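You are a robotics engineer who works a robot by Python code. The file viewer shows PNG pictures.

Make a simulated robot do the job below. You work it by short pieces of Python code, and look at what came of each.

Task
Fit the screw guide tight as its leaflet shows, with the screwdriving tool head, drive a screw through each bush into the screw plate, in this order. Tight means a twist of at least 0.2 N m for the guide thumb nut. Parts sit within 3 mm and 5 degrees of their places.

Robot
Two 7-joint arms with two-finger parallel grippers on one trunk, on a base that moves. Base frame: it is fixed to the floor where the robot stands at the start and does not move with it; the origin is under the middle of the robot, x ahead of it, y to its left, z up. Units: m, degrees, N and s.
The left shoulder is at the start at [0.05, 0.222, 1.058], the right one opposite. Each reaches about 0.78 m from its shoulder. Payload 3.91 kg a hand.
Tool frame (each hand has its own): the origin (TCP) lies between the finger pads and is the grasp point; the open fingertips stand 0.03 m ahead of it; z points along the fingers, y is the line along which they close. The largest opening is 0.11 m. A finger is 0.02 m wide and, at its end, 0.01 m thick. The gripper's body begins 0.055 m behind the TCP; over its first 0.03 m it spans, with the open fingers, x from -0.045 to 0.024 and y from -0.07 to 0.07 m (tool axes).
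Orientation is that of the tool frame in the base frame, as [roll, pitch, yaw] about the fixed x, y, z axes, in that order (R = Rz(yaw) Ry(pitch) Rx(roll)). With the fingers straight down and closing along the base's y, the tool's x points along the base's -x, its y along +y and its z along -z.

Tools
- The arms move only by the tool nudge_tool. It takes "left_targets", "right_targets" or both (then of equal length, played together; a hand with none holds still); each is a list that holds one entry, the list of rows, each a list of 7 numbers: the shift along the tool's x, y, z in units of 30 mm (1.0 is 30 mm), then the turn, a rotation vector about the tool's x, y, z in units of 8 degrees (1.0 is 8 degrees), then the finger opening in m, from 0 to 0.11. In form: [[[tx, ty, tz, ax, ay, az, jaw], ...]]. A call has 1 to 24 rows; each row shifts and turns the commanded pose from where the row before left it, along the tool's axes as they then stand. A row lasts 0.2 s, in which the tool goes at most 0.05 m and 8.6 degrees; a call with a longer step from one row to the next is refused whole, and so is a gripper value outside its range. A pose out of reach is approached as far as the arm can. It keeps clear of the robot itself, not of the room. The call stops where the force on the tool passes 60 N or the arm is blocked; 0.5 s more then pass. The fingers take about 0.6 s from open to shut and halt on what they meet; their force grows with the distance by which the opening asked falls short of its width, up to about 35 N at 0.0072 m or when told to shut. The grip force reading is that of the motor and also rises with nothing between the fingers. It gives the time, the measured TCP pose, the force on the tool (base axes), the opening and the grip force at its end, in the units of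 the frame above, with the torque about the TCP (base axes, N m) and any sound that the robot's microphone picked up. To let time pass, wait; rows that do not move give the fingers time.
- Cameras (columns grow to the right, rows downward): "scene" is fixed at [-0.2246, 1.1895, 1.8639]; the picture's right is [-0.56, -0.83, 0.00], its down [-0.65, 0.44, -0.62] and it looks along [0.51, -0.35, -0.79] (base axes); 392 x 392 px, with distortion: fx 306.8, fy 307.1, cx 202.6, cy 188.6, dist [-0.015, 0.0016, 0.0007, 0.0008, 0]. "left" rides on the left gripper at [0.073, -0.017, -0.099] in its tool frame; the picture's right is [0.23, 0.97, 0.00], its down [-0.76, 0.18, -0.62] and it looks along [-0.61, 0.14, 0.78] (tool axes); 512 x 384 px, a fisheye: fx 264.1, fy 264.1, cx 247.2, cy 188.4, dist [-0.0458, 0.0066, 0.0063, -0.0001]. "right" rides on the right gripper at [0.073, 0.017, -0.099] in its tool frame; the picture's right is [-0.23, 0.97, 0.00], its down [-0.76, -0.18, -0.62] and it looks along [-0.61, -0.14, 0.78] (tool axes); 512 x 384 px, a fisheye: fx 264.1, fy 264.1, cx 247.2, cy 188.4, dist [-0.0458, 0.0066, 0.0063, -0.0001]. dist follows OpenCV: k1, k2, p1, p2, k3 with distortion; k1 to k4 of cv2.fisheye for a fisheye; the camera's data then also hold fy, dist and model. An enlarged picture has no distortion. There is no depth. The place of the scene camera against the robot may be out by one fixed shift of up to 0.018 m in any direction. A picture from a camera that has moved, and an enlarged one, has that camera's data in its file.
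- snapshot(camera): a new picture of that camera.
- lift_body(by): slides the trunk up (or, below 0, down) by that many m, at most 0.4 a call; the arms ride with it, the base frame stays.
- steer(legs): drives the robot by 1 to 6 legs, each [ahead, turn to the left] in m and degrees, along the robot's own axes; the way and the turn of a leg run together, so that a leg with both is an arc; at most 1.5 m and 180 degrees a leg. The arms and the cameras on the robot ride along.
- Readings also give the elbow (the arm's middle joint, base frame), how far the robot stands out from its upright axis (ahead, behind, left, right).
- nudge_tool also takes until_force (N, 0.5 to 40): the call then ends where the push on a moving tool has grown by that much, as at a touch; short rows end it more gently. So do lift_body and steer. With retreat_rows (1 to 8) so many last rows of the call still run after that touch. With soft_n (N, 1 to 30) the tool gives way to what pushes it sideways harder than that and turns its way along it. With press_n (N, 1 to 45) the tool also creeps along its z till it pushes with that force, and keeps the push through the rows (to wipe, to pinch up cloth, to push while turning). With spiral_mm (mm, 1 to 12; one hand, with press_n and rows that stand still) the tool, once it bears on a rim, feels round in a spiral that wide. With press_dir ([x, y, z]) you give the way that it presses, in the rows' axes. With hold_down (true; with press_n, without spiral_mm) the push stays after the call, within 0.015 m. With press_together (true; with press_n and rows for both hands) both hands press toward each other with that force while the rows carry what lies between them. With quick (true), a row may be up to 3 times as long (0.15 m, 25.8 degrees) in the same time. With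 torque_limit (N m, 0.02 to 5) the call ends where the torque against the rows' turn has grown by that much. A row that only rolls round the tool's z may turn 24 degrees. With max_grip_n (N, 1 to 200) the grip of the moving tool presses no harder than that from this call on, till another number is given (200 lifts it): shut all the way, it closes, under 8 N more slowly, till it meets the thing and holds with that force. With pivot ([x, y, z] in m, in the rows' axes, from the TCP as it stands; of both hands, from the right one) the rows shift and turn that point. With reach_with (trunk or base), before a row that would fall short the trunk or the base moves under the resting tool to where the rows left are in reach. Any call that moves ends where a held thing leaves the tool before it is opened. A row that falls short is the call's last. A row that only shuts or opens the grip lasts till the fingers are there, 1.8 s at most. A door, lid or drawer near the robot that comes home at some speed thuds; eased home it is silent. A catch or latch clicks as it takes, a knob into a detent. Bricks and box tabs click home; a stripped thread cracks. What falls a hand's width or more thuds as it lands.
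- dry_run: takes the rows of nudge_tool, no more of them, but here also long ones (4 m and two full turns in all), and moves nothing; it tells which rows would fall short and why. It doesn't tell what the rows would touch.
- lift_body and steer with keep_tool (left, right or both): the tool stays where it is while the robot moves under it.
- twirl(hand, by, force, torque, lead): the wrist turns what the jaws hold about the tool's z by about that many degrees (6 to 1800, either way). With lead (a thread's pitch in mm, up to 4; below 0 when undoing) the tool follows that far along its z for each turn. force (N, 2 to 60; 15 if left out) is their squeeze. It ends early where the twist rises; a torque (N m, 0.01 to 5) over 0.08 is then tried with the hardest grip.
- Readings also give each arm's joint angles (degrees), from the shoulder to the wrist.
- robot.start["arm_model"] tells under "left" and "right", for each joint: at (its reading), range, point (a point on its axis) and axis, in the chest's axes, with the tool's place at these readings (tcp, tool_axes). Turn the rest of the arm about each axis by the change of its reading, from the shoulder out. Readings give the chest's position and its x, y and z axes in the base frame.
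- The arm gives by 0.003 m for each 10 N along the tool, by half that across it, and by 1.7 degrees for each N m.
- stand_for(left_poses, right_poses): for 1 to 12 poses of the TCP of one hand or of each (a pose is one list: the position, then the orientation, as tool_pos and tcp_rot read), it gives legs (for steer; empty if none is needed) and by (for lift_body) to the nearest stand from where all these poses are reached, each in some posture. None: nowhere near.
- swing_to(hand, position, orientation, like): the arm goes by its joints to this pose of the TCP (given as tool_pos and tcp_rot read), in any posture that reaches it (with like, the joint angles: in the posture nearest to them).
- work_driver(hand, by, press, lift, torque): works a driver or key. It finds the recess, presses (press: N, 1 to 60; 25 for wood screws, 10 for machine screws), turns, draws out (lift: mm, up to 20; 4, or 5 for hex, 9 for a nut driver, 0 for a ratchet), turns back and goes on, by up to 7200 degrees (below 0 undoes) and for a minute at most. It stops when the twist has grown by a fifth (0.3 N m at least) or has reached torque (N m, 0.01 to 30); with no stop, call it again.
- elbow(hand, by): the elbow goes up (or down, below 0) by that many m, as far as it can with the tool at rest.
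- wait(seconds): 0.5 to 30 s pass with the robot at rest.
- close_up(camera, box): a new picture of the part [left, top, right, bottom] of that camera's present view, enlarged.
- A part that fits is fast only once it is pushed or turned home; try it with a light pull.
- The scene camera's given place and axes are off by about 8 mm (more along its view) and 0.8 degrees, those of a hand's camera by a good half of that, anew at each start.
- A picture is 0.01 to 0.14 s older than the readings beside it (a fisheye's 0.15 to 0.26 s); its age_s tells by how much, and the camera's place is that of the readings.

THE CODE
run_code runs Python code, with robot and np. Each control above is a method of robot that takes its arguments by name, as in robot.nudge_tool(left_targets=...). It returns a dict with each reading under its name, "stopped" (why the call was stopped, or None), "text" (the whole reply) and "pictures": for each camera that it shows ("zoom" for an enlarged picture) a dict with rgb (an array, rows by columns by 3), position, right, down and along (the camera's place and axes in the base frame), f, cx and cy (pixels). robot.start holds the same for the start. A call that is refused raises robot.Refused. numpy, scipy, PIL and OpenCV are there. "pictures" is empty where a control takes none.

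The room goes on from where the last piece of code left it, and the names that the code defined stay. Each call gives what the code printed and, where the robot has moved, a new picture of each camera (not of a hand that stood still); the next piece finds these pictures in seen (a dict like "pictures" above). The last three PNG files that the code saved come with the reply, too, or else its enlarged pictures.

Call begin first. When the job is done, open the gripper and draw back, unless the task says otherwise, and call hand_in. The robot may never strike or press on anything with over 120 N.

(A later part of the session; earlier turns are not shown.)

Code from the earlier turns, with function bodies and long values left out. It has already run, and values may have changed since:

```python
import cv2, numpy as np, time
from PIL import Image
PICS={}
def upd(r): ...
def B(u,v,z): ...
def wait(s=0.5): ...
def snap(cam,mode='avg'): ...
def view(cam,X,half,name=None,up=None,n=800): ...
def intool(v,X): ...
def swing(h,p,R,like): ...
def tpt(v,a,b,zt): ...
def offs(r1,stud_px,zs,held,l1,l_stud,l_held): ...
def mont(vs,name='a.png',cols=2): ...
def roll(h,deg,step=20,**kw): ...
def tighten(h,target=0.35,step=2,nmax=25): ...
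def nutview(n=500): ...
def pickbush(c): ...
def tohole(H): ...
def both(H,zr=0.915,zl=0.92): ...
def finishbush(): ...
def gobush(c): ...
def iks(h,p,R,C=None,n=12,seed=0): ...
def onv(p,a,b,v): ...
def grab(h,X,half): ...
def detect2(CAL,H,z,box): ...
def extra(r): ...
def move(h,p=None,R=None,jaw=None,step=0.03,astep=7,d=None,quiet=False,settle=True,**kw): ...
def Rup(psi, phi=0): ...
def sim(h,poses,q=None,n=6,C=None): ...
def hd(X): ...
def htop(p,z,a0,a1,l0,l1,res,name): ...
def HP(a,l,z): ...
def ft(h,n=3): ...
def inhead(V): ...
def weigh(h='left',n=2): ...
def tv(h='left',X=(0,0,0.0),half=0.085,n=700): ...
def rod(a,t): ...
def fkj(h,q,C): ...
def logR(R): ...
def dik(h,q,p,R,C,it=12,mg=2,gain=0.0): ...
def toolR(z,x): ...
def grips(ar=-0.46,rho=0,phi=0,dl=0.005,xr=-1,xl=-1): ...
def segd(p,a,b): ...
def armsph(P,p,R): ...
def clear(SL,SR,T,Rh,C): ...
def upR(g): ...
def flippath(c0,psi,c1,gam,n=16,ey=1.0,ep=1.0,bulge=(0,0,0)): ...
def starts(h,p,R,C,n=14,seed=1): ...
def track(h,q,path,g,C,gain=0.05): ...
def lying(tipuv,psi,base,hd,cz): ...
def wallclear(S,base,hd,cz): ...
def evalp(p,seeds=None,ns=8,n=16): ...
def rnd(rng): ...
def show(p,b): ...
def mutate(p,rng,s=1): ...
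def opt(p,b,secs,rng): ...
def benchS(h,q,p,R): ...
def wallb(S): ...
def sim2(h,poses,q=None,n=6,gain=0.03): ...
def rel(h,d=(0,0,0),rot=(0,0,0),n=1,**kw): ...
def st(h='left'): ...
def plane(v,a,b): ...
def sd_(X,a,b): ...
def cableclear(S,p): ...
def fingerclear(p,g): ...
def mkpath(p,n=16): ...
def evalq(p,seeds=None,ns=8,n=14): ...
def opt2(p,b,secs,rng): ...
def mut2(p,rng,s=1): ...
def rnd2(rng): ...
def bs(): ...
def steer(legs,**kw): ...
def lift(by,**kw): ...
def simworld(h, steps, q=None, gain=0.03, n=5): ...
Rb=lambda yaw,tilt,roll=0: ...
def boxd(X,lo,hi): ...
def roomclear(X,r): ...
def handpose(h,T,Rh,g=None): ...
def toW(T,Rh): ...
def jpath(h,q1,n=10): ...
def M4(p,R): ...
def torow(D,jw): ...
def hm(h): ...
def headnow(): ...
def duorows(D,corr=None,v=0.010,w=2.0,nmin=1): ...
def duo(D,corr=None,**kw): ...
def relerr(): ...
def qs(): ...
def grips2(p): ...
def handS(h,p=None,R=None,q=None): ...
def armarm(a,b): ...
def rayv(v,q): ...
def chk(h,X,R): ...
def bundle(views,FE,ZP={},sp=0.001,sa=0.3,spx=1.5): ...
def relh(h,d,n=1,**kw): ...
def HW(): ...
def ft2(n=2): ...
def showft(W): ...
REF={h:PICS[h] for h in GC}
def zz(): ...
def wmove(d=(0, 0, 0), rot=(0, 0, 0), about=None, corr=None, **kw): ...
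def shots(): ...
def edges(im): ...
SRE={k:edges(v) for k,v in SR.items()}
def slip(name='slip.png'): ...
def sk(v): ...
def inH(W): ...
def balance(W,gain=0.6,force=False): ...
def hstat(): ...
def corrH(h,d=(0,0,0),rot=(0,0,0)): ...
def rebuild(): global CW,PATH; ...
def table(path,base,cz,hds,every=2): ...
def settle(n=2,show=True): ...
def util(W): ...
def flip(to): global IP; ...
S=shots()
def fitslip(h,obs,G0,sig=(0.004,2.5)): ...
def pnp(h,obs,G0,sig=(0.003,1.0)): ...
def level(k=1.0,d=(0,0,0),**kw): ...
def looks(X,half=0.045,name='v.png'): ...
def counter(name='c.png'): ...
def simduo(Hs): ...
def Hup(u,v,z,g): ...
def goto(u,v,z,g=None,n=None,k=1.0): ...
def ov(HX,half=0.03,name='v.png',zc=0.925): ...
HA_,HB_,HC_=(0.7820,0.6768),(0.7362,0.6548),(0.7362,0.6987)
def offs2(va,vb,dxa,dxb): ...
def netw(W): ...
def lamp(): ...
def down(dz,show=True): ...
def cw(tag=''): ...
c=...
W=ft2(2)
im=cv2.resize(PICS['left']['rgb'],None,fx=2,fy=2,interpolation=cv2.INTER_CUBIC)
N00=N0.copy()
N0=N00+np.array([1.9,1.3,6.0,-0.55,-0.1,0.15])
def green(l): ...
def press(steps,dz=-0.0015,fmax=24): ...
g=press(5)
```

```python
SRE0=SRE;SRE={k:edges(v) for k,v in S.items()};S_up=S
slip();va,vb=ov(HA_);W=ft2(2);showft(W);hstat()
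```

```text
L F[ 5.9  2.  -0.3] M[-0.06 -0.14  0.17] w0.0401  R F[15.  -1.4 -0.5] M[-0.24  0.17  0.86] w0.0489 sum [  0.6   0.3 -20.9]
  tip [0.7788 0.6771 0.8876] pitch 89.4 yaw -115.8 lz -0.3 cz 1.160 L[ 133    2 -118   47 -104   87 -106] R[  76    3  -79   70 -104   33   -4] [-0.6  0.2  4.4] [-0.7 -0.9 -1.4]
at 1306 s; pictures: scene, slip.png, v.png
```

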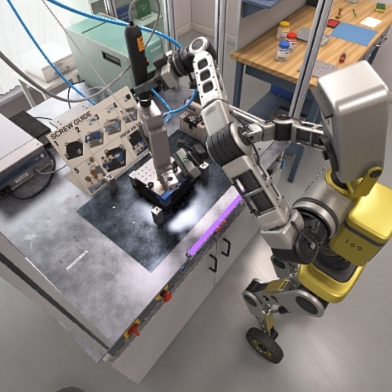

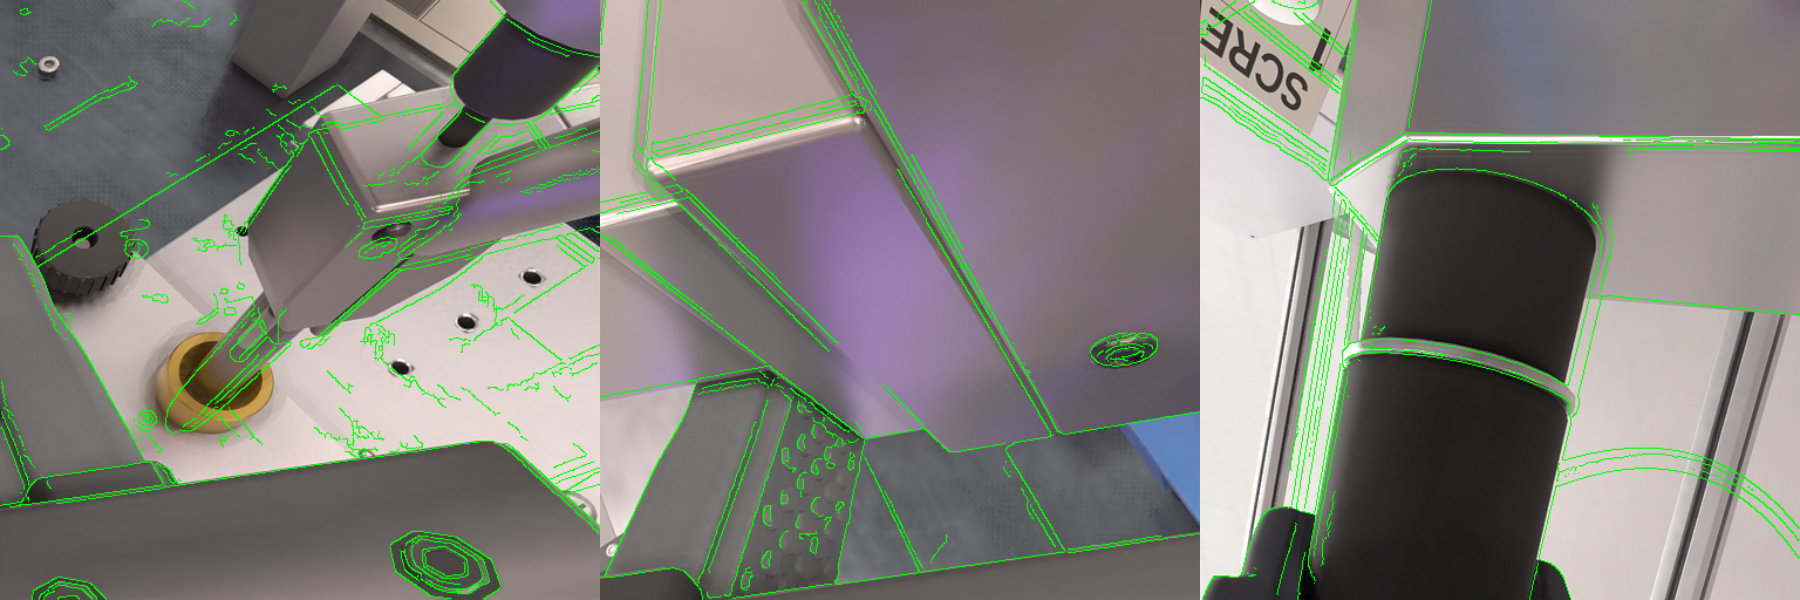

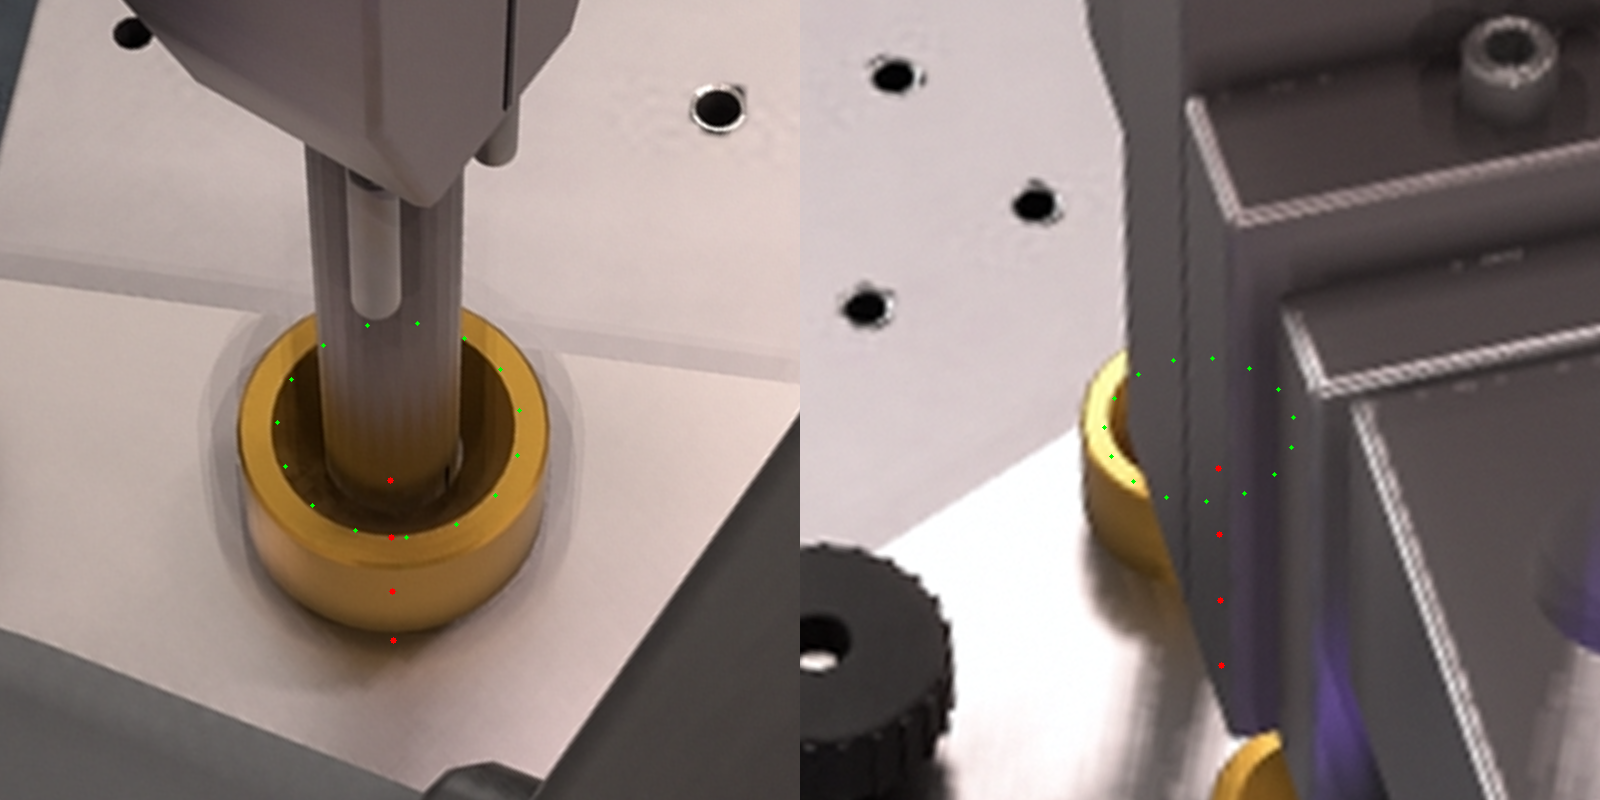

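```python
p=snap('right','tool')
g_=lambda im,gm:cv2.resize(np.clip(255*(im[:270,:]/255.)**gm,0,255).astype(np.uint8),None,fx=3,fy=3,interpolation=cv2.INTER_CUBIC)
Image.fromarray(np.vstack([g_(REF['right']['rgb'],0.8),g_(p['rgb'],0.65)])).save('cmp.png')
S2=shots()
Image.fromarray(np.vstack([np.hstack([cv2.resize(np.clip(255*(x[k]/255.)**0.6,0,255).astype(np.uint8),(700,700),interpolation=cv2.INTER_CUBIC) for k in('r1','r2')]) for x in(S_up,S2)])).save('cmp2.png')
```

```text
at 1306 s; pictures: cmp.png, cmp2.png
```

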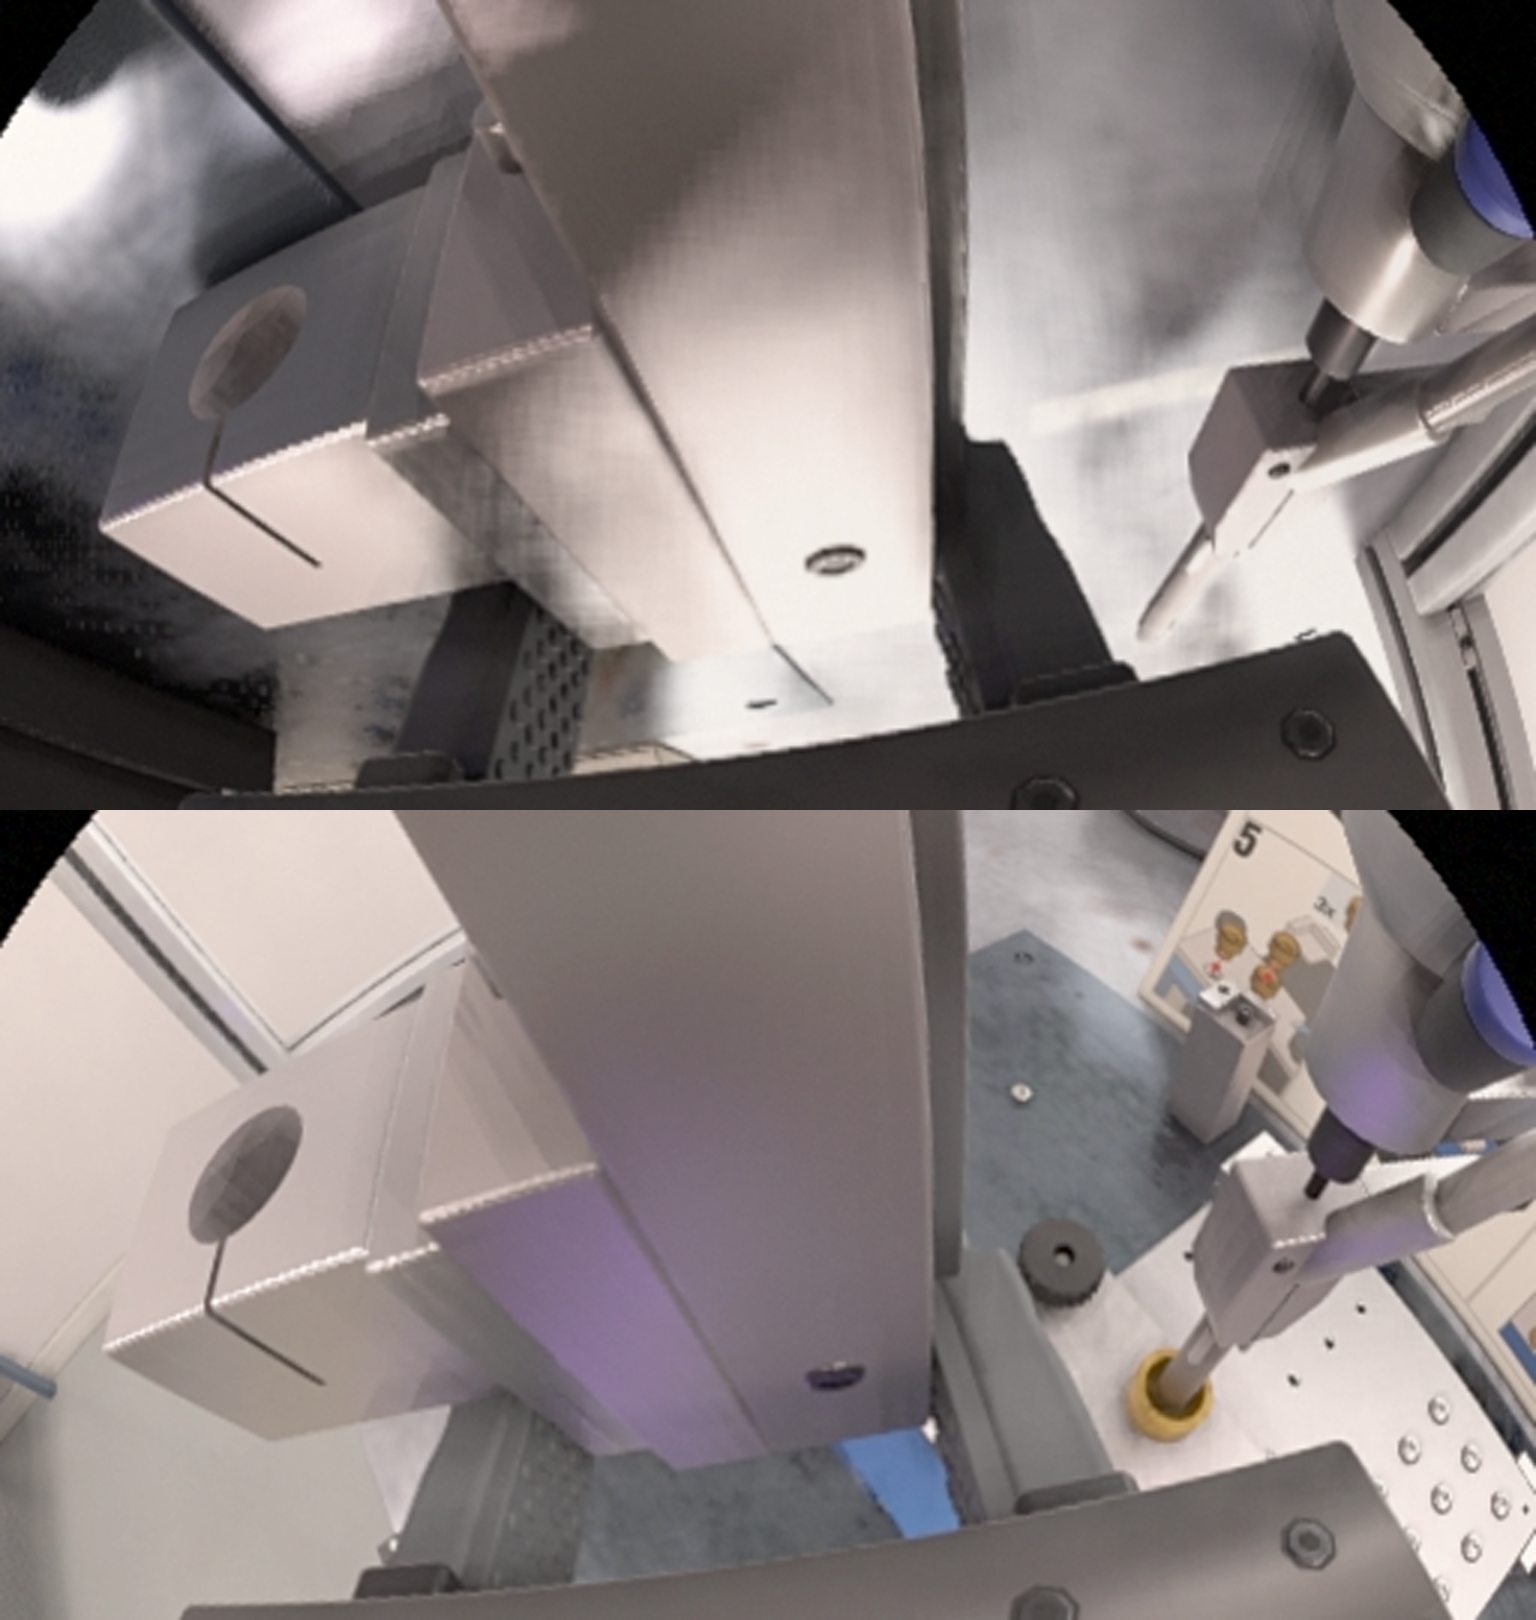

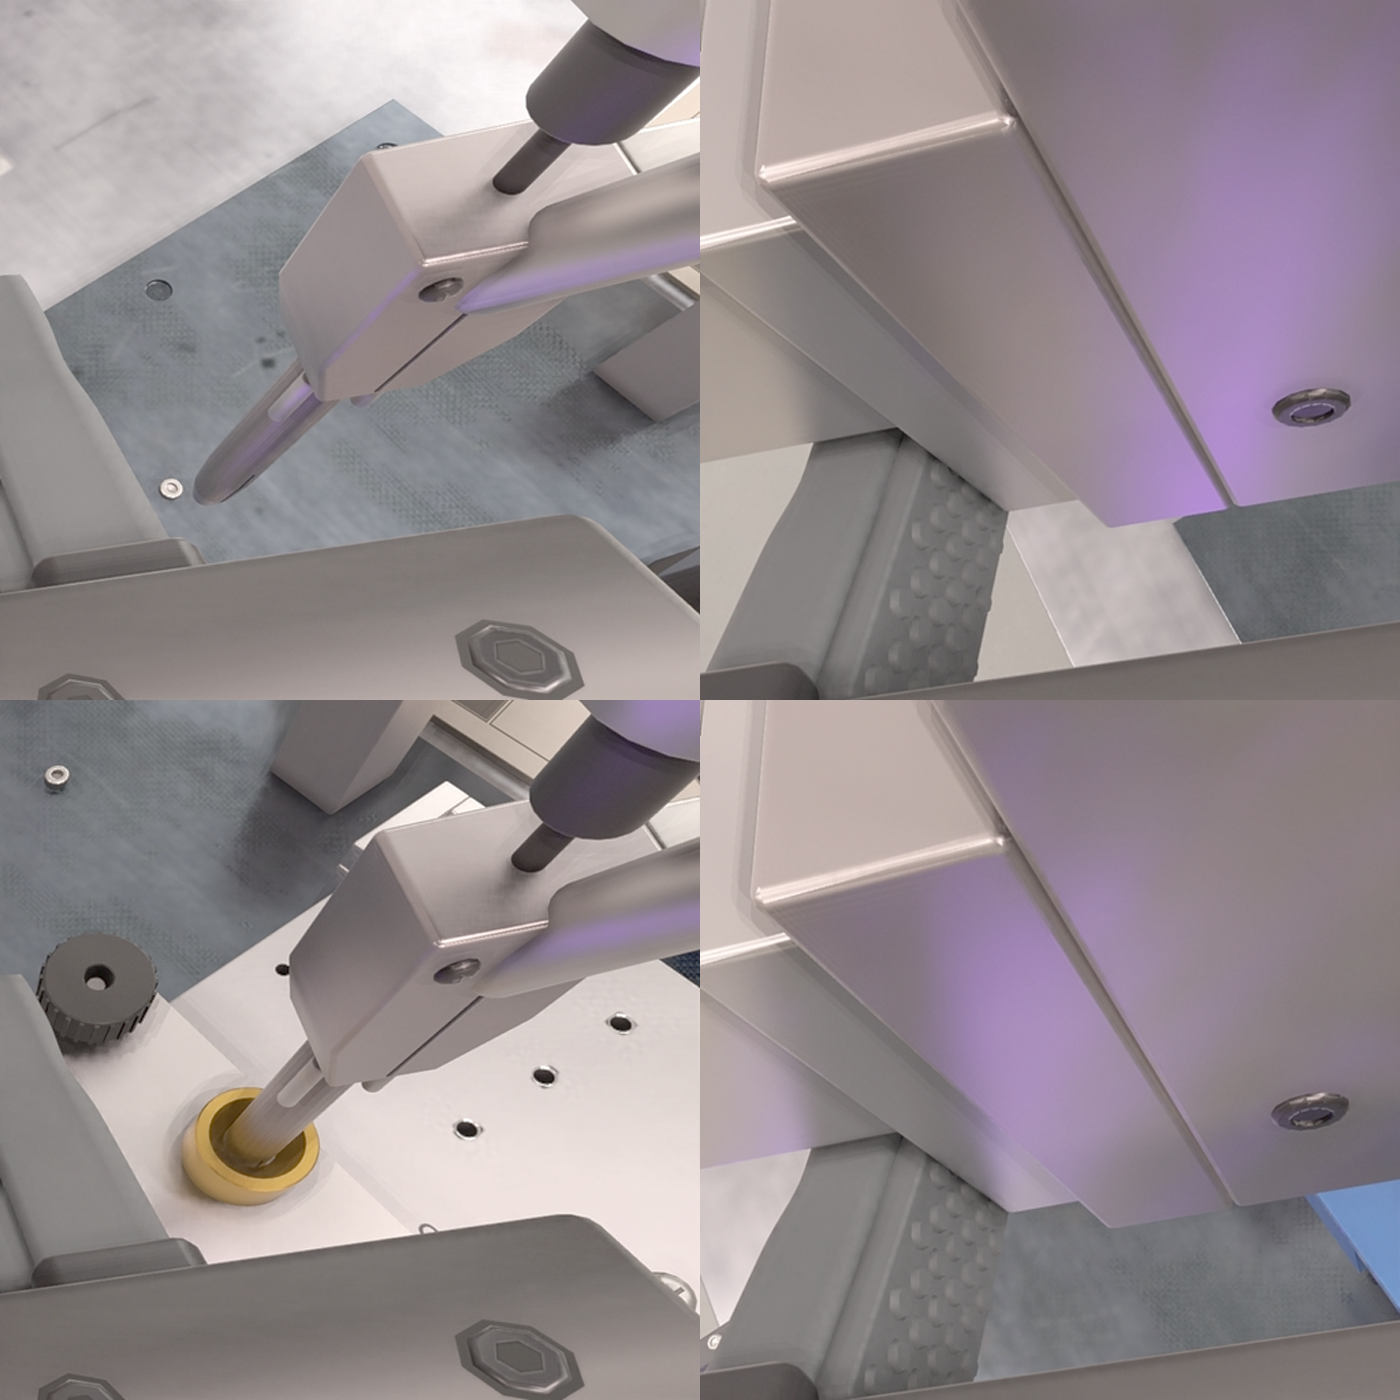

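```python
def ease(n=2):
    for i in range(n):
        W=ft2(1);w=inH(W)['right']
        if max(abs(w[4])/0.25,abs(w[5])/0.4,abs(w[3])/0.6)<1: break
        duo(np.eye(4),corrH('right',rot=np.clip(w[3:]*1.0,-0.6,0.6)),nmin=1)
    W=ft2(1);showft(W)
ease(3);c=cw()
def press(steps,dz=-0.0015,fmax=30):
    for i in range(steps):
        r=lift(dz);l0=lamp()[0];c=cw('down');l=lamp()[0]
        if green(l) or green(l0): return True
        if np.abs(c[3:5]).max()>0.8:
            k=np.clip(c[3:5]*0.08,-0.15,0.15);wmove((0,0,0),(k[0],k[1],0),about=(-0.012,0,0),v=0.001,w=0.2);c=cw('lean')
            if green(lamp()[0]): return True
        if c[2]>fmax or np.abs(c[:2]).max()>8: break
    return False
g=press(4);print(g);W=ft2(1);showft(W);counter();slip();
```

```text
L F[ 6.5  1.8 -0.8] M[-0.13 -0.18  0.16] w0.0401  R F[13.4 -1.1 -0. ] M[ 0.   -0.05  0.32] w0.0489 sum [  0.8   0.3 -19.8]
 z 0.8876 F [-1.4 -0.9  9.4] M [ 0.27  0.35 -0.11] La 6.6 Ra 13.0 [200, 126, 252]
down z 0.8857 F [-1.4  0.4 11.9] M [-0.36  0.08  0.05] La 3.3 Ra 13.8 [202, 127, 254]
down z 0.8856 F [-1.2 -0.4 18.1] M [-0.31  0.55  0.09] La -1.0 Ra 11.8 [201, 128, 254]
down z 0.8834 F [-2.5 -1.4 13.5] M [ 0.02 -0.05  0.14] La 2.6 Ra 12.9 [201, 127, 254]
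down z 0.8833 F [-2.2 -1.  19.3] M [-0.18  0.65  0.12] La -0.7 Ra 10.3 [201, 127, 253]
False
L F[-0.4  1.2 -1.5] M[-0.12 -0.13  0.14] w0.0401  R F[ 9.1 -1.5  1.5] M[-0.06 -0.07  0.34] w0.0489 sum [-0.3  0.1 -8.6]
at 1314 s; pictures: scene, right, left, c.png, slip.png
```

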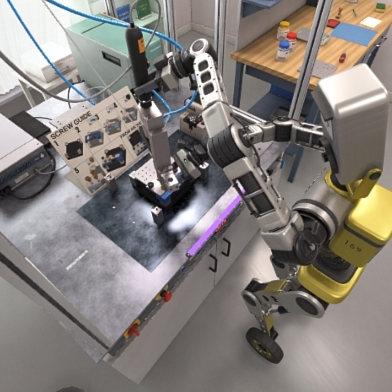

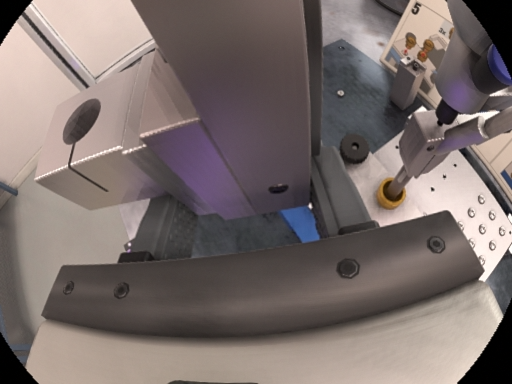

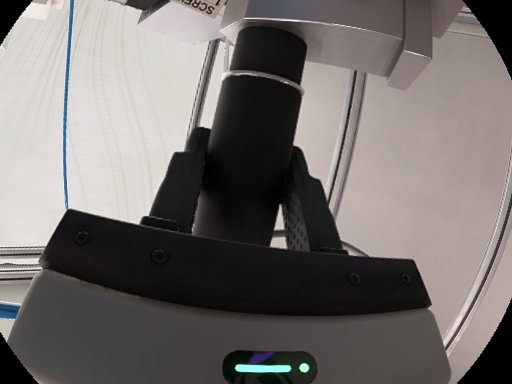

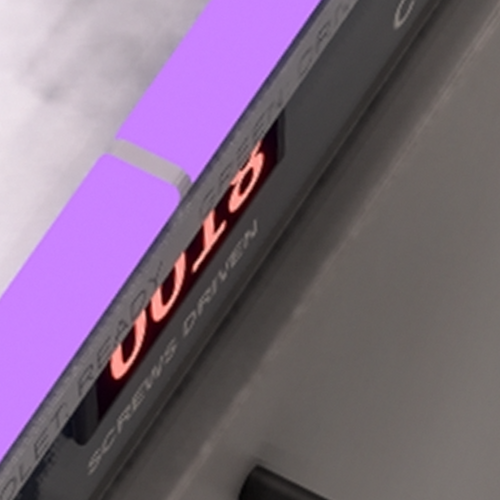

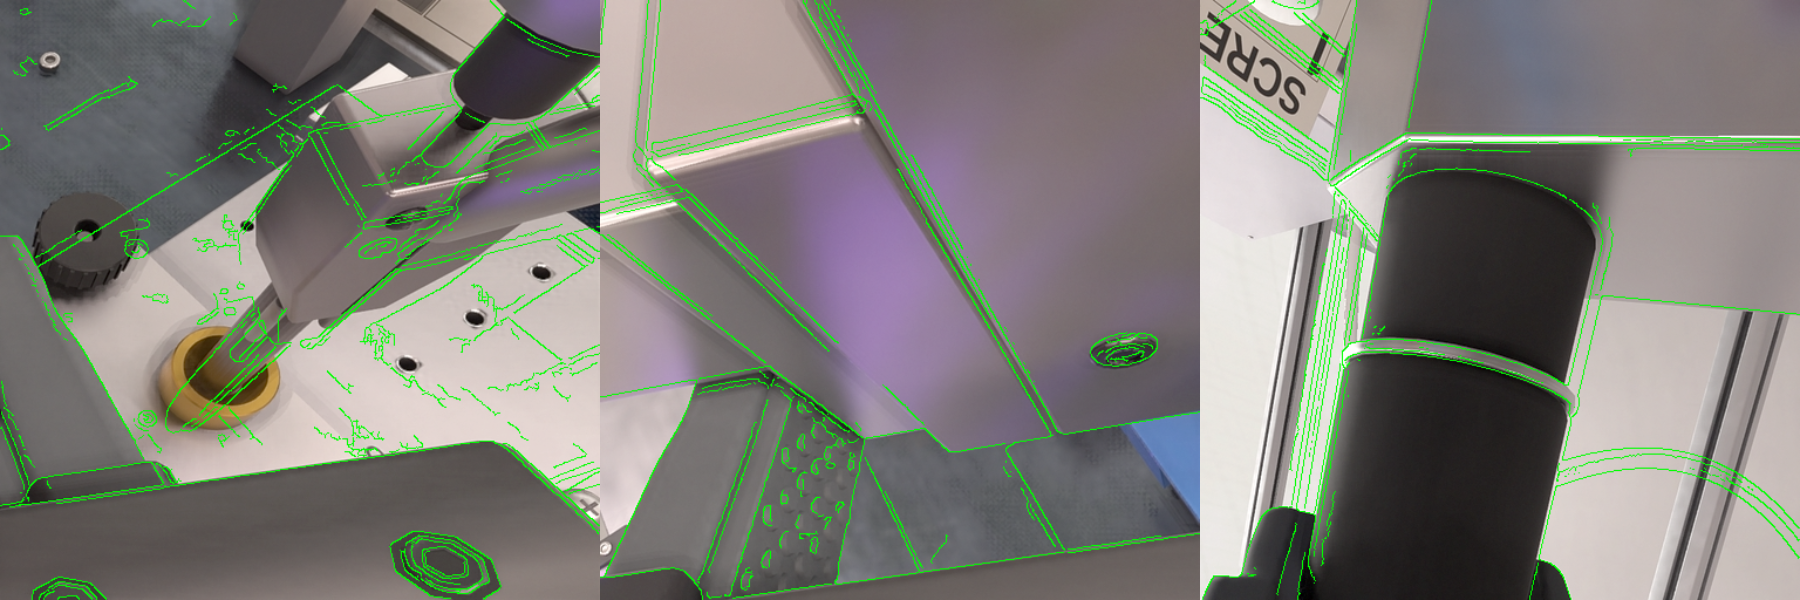

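```python
g=press(5,fmax=34);print(g)
if g:
    for i in range(8):
        c=cw('hold')
W=ft2(1);showft(W);counter();slip();
```

```text
down z 0.8813 F [-2.5 -1.2 16.2] M [-0.08 -0.17  0.12] La 1.7 Ra 11.0 [180, 255, 247]
True
hold z 0.8813 F [-3.3 -0.  15.1] M [-0.6  -0.47  0.08] La 2.1 Ra 11.8 [180, 254, 247]
hold z 0.8813 F [-3.3 -1.  15. ] M [-0.26 -0.52  0.15] La 2.1 Ra 11.9 [180, 255, 248]
hold z 0.8813 F [-3.8 -0.7 14.5] M [-0.5  -0.69  0.14] La 2.0 Ra 12.4 [181, 255, 249]
hold z 0.8813 F [-3.5 -0.6 15.1] M [-0.54 -0.54  0.19] La 1.7 Ra 12.1 [181, 255, 248]
hold z 0.8813 F [-3.9 -0.3 14.9] M [-0.68 -0.69  0.22] La 1.5 Ra 12.5 [181, 255, 248]
hold z 0.8813 F [-3.8 -0.3 14.7] M [-0.66 -0.62  0.17] La 1.9 Ra 12.3 [181, 255, 247]
hold z 0.8813 F [-3.7 -0.5 14.9] M [-0.56 -0.69  0.21] La 1.5 Ra 12.5 [180, 255, 248]
hold z 0.8813 F [-3.5 -0.5 15.2] M [-0.58 -0.62  0.14] La 1.6 Ra 12.2 [180, 255, 248]
L F[ 1.6 -1.  -2.4] M[-0.09 -0.15  0.21] w0.0401  R F[12.3 -1.2  1.9] M[-0.11  0.03  0.4 ] w0.0489 sum [ -1.8   1.4 -13.9]
at 1320 s; pictures: scene, c.png, slip.png
```

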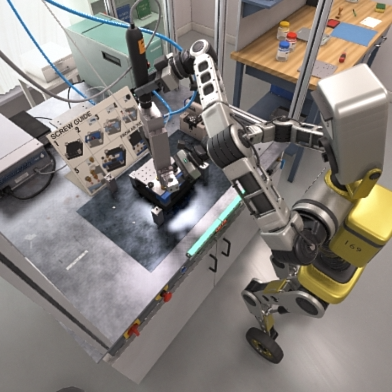

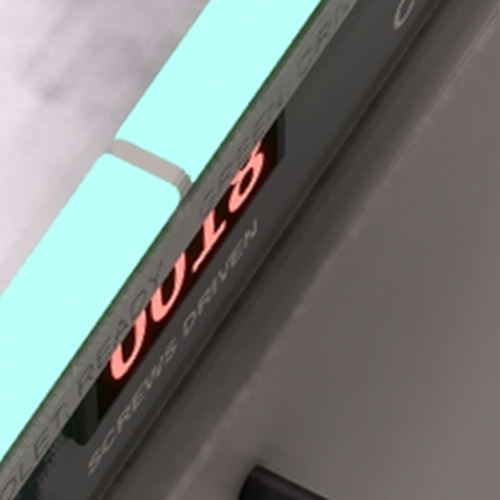

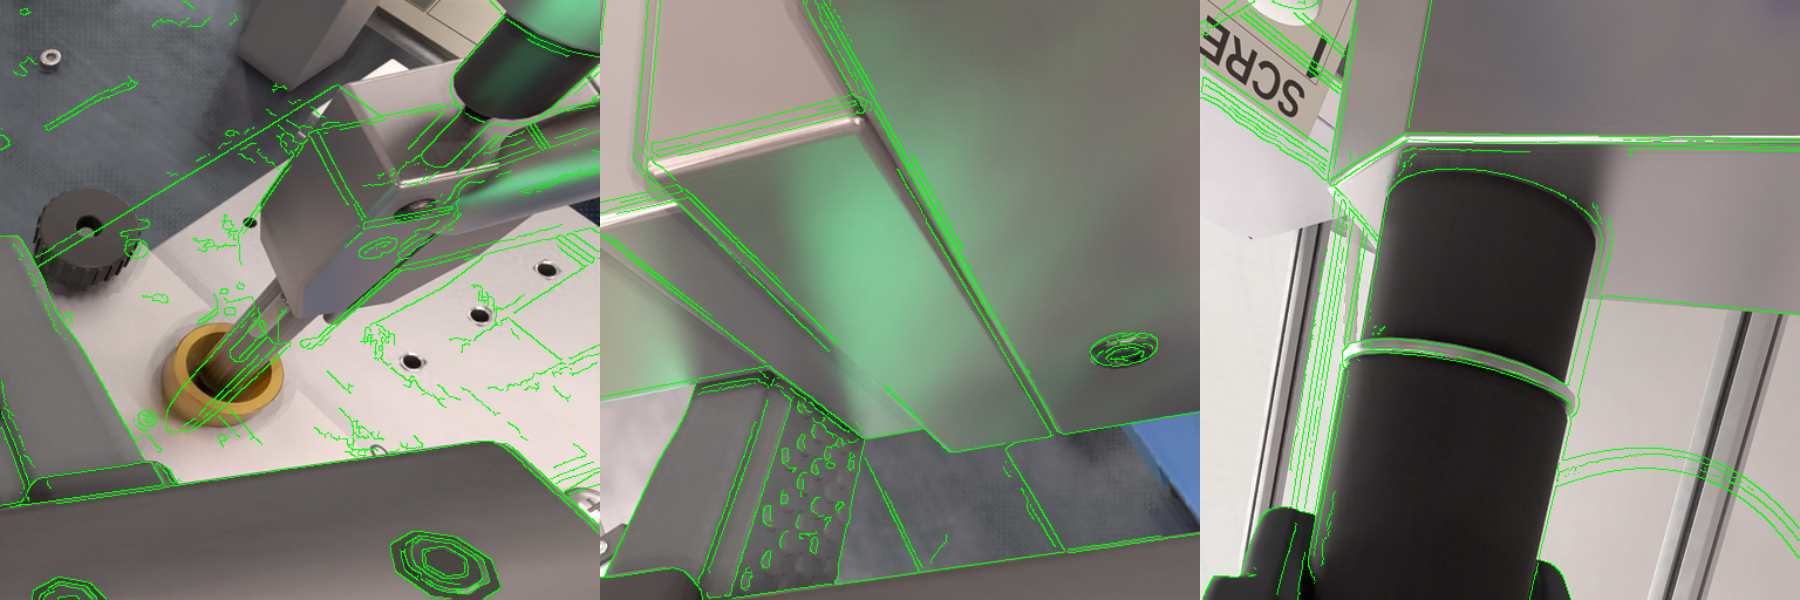

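```python
LOG=[]
_upd=upd
def upd(r):
    e=extra(r) if 'text' in r else []
    if e: LOG.append((r.get('t'),e));print('   >>',r.get('t'),[x[:200] for x in e])
    return _upd(r)
CS=[]
def cshot():
    snap('scene');v=view('scene',B(0.50,0.605,0.738),0.04,None,n=250);CS.append(v['rgb']);return v
wait(0.5);cshot()
for i in range(4):
    lift(-0.0015);c=cw('down');cshot()
    if c[2]>32 or not green(lamp()[0]): break
Image.fromarray(np.hstack(CS)).save('c.png');W=ft2(1);showft(W);slip();
```

```text
down z 0.8812 F [-1.3 -0.  19.5] M [-0.6   0.7   0.13] La -0.6 Ra 10.1 [180, 255, 247]
down z 0.8801 F [-2.  -0.8 19.4] M [-0.15 -0.14  0.15] La -0.8 Ra 10.3 [179, 255, 248]
down z 0.8799 F [ 0.2 -0.5 26.1] M [0.03 0.93 0.07] La -3.9 Ra 6.7 [179, 254, 246]
down z 0.8764 F [-1.9  0.7 22.4] M [-0.61 -0.31  0.14] La -0.9 Ra 7.5 [178, 254, 246]
L F[-1.6 -1.9 -1.9] M[-0.17 -0.11  0.2 ] w0.0401  R F[ 6.9  1.4 -0. ] M[-0.16  0.05  0.4 ] w0.0489 sum [ 0.4  2.  -5.4]
at 1325 s; pictures: scene, right, left, c.png, slip.png
```

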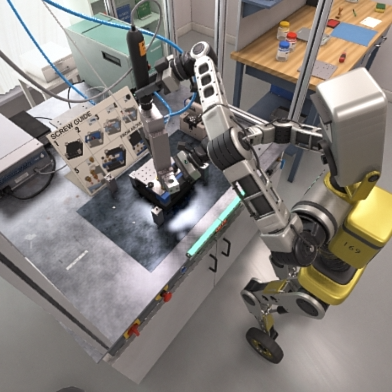

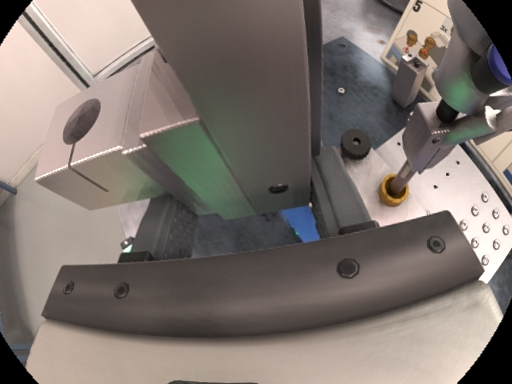

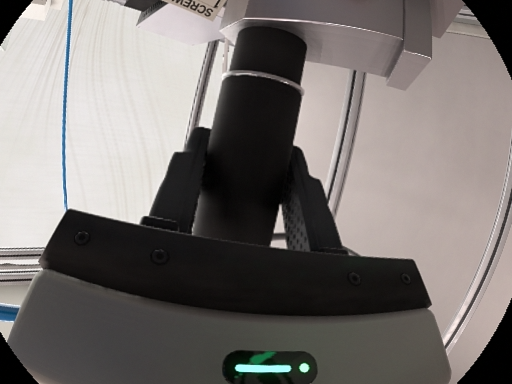

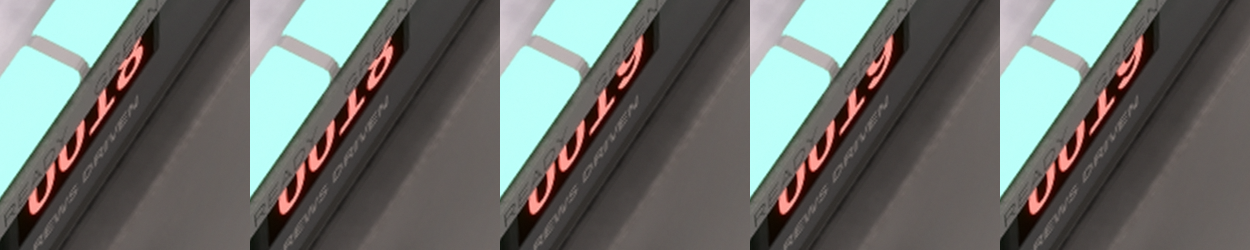

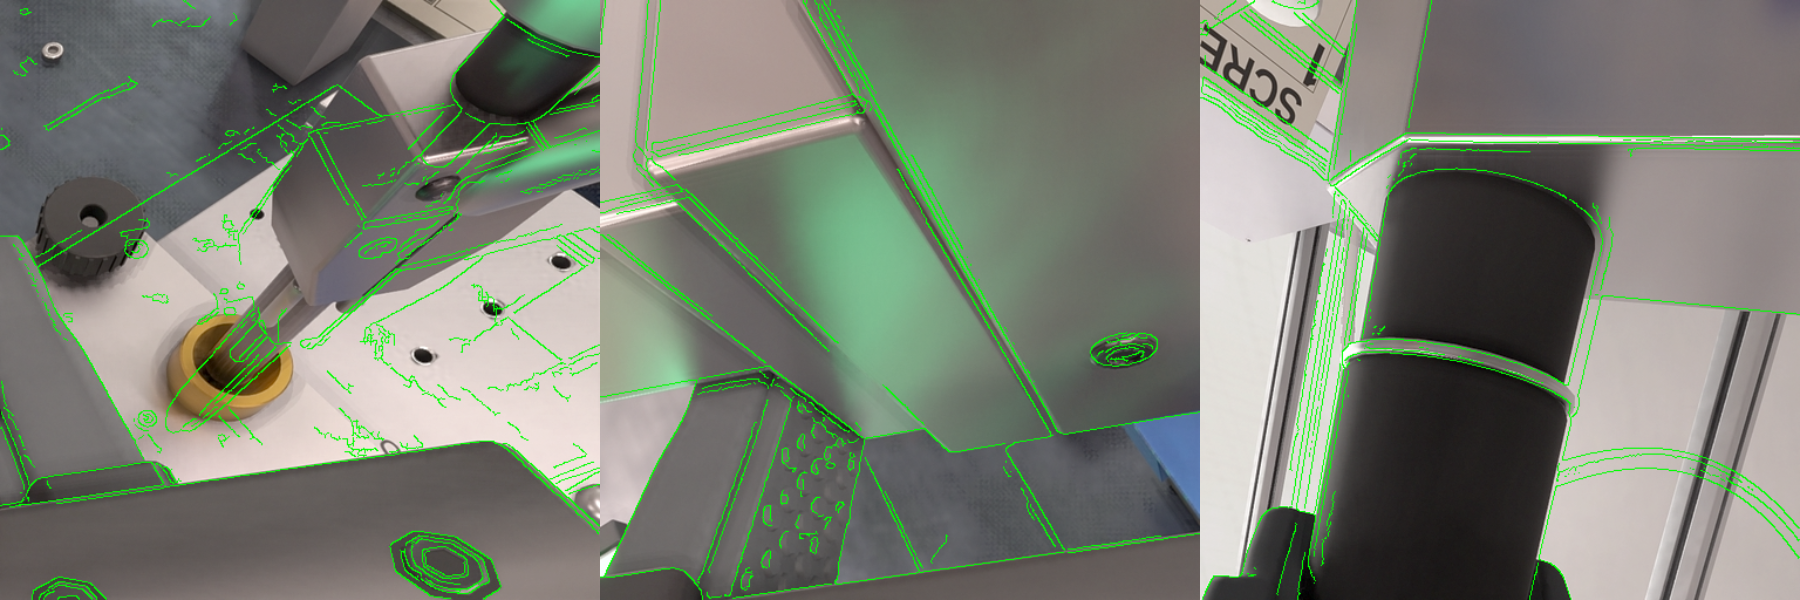

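```python
HOSE=np.array([1.9,1.3,6.0,-0.55,-0.1,0.15])/6
ZH=0.9095
def base(): return N00+HOSE*max(0,(ZH-headnow()[2,3])*370)
def cw(tag=''):
    W=ft2(1);c=netw(W)-base();print(tag,'z %.4f'%headnow()[2,3],'F',c[:3].round(1),'M',c[3:].round(2),'La %.1f Ra %.1f'%(inH(W)['left'][0],inH(W)['right'][0]),'G' if green(lamp()[0]) else 'v');return c
def relieve(c):
    k=np.zeros(2);d=np.zeros(2)
    if np.abs(c[3:5]).max()>0.7: k=np.clip(c[3:5]*0.08,-0.15,0.15)
    if np.abs(c[:2]).max()>2.2: d=np.clip(c[:2]*0.00015,-0.0007,0.0007)
    if k.any() or d.any():
        wmove((d[0],d[1],0),(k[0],k[1],0),about=(-0.012,0,0),v=0.001,w=0.2);c=cw('  ease')
    return c
def up(zto,dz=0.003):
    while headnow()[2,3]<zto:
        lift(dz);c=relieve(cw('up'))
        if c[2]<-3.5: print('PULL');return False
    return True
wait(1);up(0.894);va,vb=ov(HA_);counter();
```

```text
up z 0.8791 F [-3.2 -1.8 14.3] M [ 0.34 -0.34 -0.03] La -0.2 Ra 9.5 G
  ease z 0.8791 F [-0.2 -0.1 14. ] M [ 0.09  0.52 -0.13] La 0.1 Ra 9.7 G
up z 0.8809 F [-0.6 -0.4 12.3] M [ 0.24 -0.15 -0.03] La 0.5 Ra 11.6 G
up z 0.8840 F [-1.5 -1.  10.2] M [ 0.07 -0.09 -0.03] La 1.1 Ra 14.2 v
up z 0.8860 F [-0.6 -0.8  7.8] M [ 0.07  0.06 -0.  ] La 3.6 Ra 14.9 v
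up z 0.8885 F [-1.5 -0.4  5.7] M [ 0.02 -0.   -0.03] La 5.6 Ra 15.8 v
up z 0.8900 F [-1.8 -0.5  2. ] M [ 0.05  0.17 -0.07] La 8.1 Ra 17.6 v
up z 0.8925 F [-1.9 -0.7 -0.3] M [ 0.2   0.11 -0.05] La 10.7 Ra 18.2 v
up z 0.8949 F [-1.3 -0.7 -1.2] M [ 0.34  0.08 -0.04] La 11.8 Ra 18.9 v
at 1338 s; pictures: scene, right, left, v.png, c.png
```

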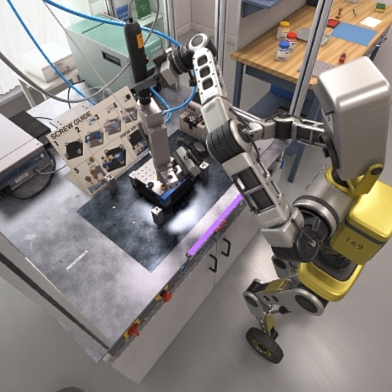

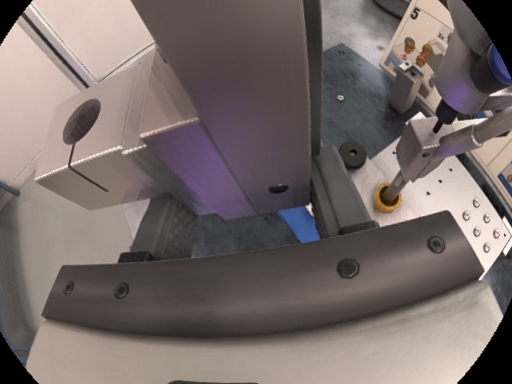

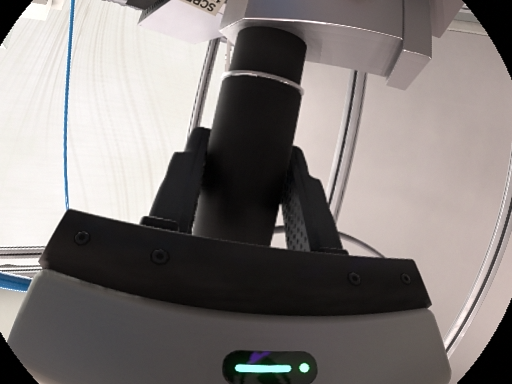

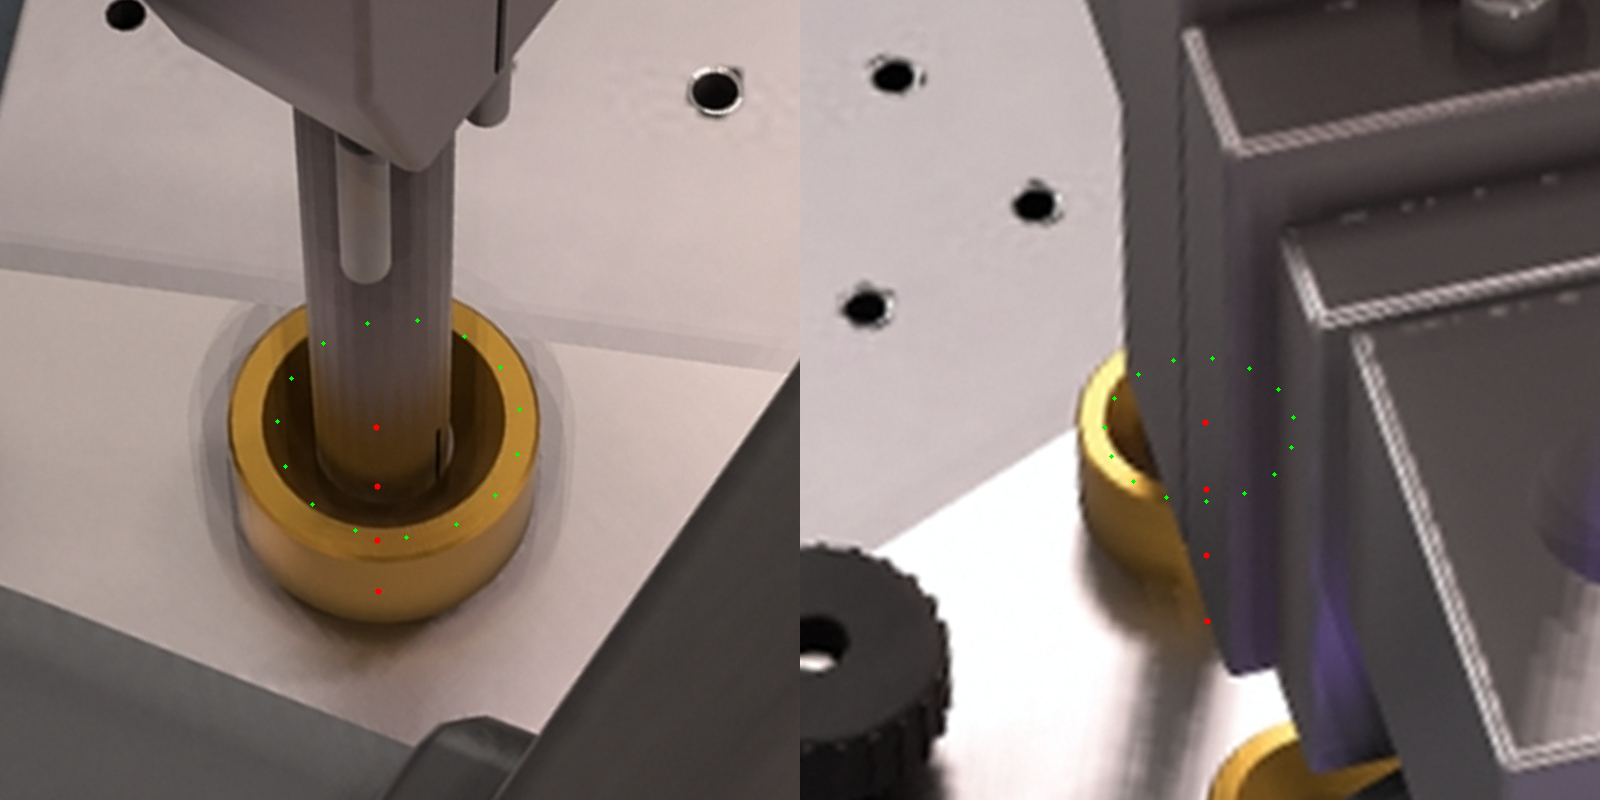

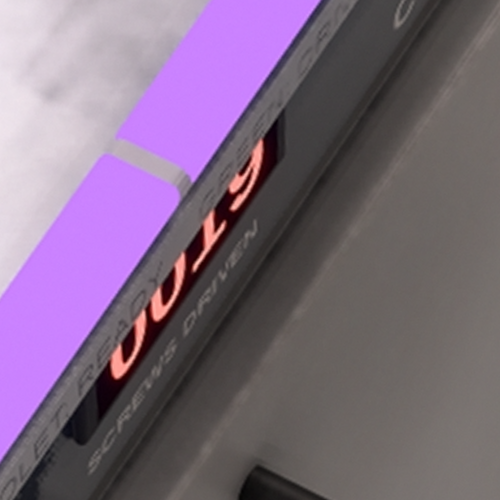

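```python
wmove((-0.0005,-0.0003,0),v=0.001);c=cw()
ok=up(0.905);snap('scene');a1=view('scene',B(*HA_,0.92),0.04,None,n=500)
ok=ok and up(0.925,0.004);va,vb=ov(HA_);Image.fromarray(a1['rgb']).save('a1.png')
```

```text
z 0.8952 F [-0.4 -0.1 -0.9] M [ 0.31  0.3  -0.06] La 11.6 Ra 18.9 v
up z 0.8978 F [-0.6 -0.4 -1.3] M [0.22 0.04 0.04] La 13.5 Ra 18.4 v
up z 0.9002 F [-0.4 -0.2 -1. ] M [ 0.11  0.37 -0.05] La 14.3 Ra 18.2 v
up z 0.9037 F [-0.  -0.2 -1.4] M [ 0.07  0.25 -0.03] La 15.0 Ra 19.2 v
up z 0.9055 F [ 0.   0.3 -1.3] M [-0.04  0.36 -0.03] La 15.7 Ra 19.1 v
up z 0.9103 F [0.4 0.3 0.6] M [ 0.03  0.34 -0.03] La 15.4 Ra 18.9 v
up z 0.9138 F [ 0.  -0.1  0.2] M [0.09 0.16 0.03] La 14.7 Ra 20.1 v
up z 0.9176 F [ 0.3 -0.4  0.3] M [0.18 0.36 0.05] La 15.1 Ra 19.5 v
up z 0.9225 F [ 0.4 -0.5 -0.2] M [0.19 0.29 0.05] La 15.1 Ra 20.1 v
up z 0.9258 F [-0.  -0.1 -0.2] M [0.12 0.21 0.06] La 16.0 Ra 19.2 v
at 1352 s; pictures: scene, right, left, v.png, a1.png
```

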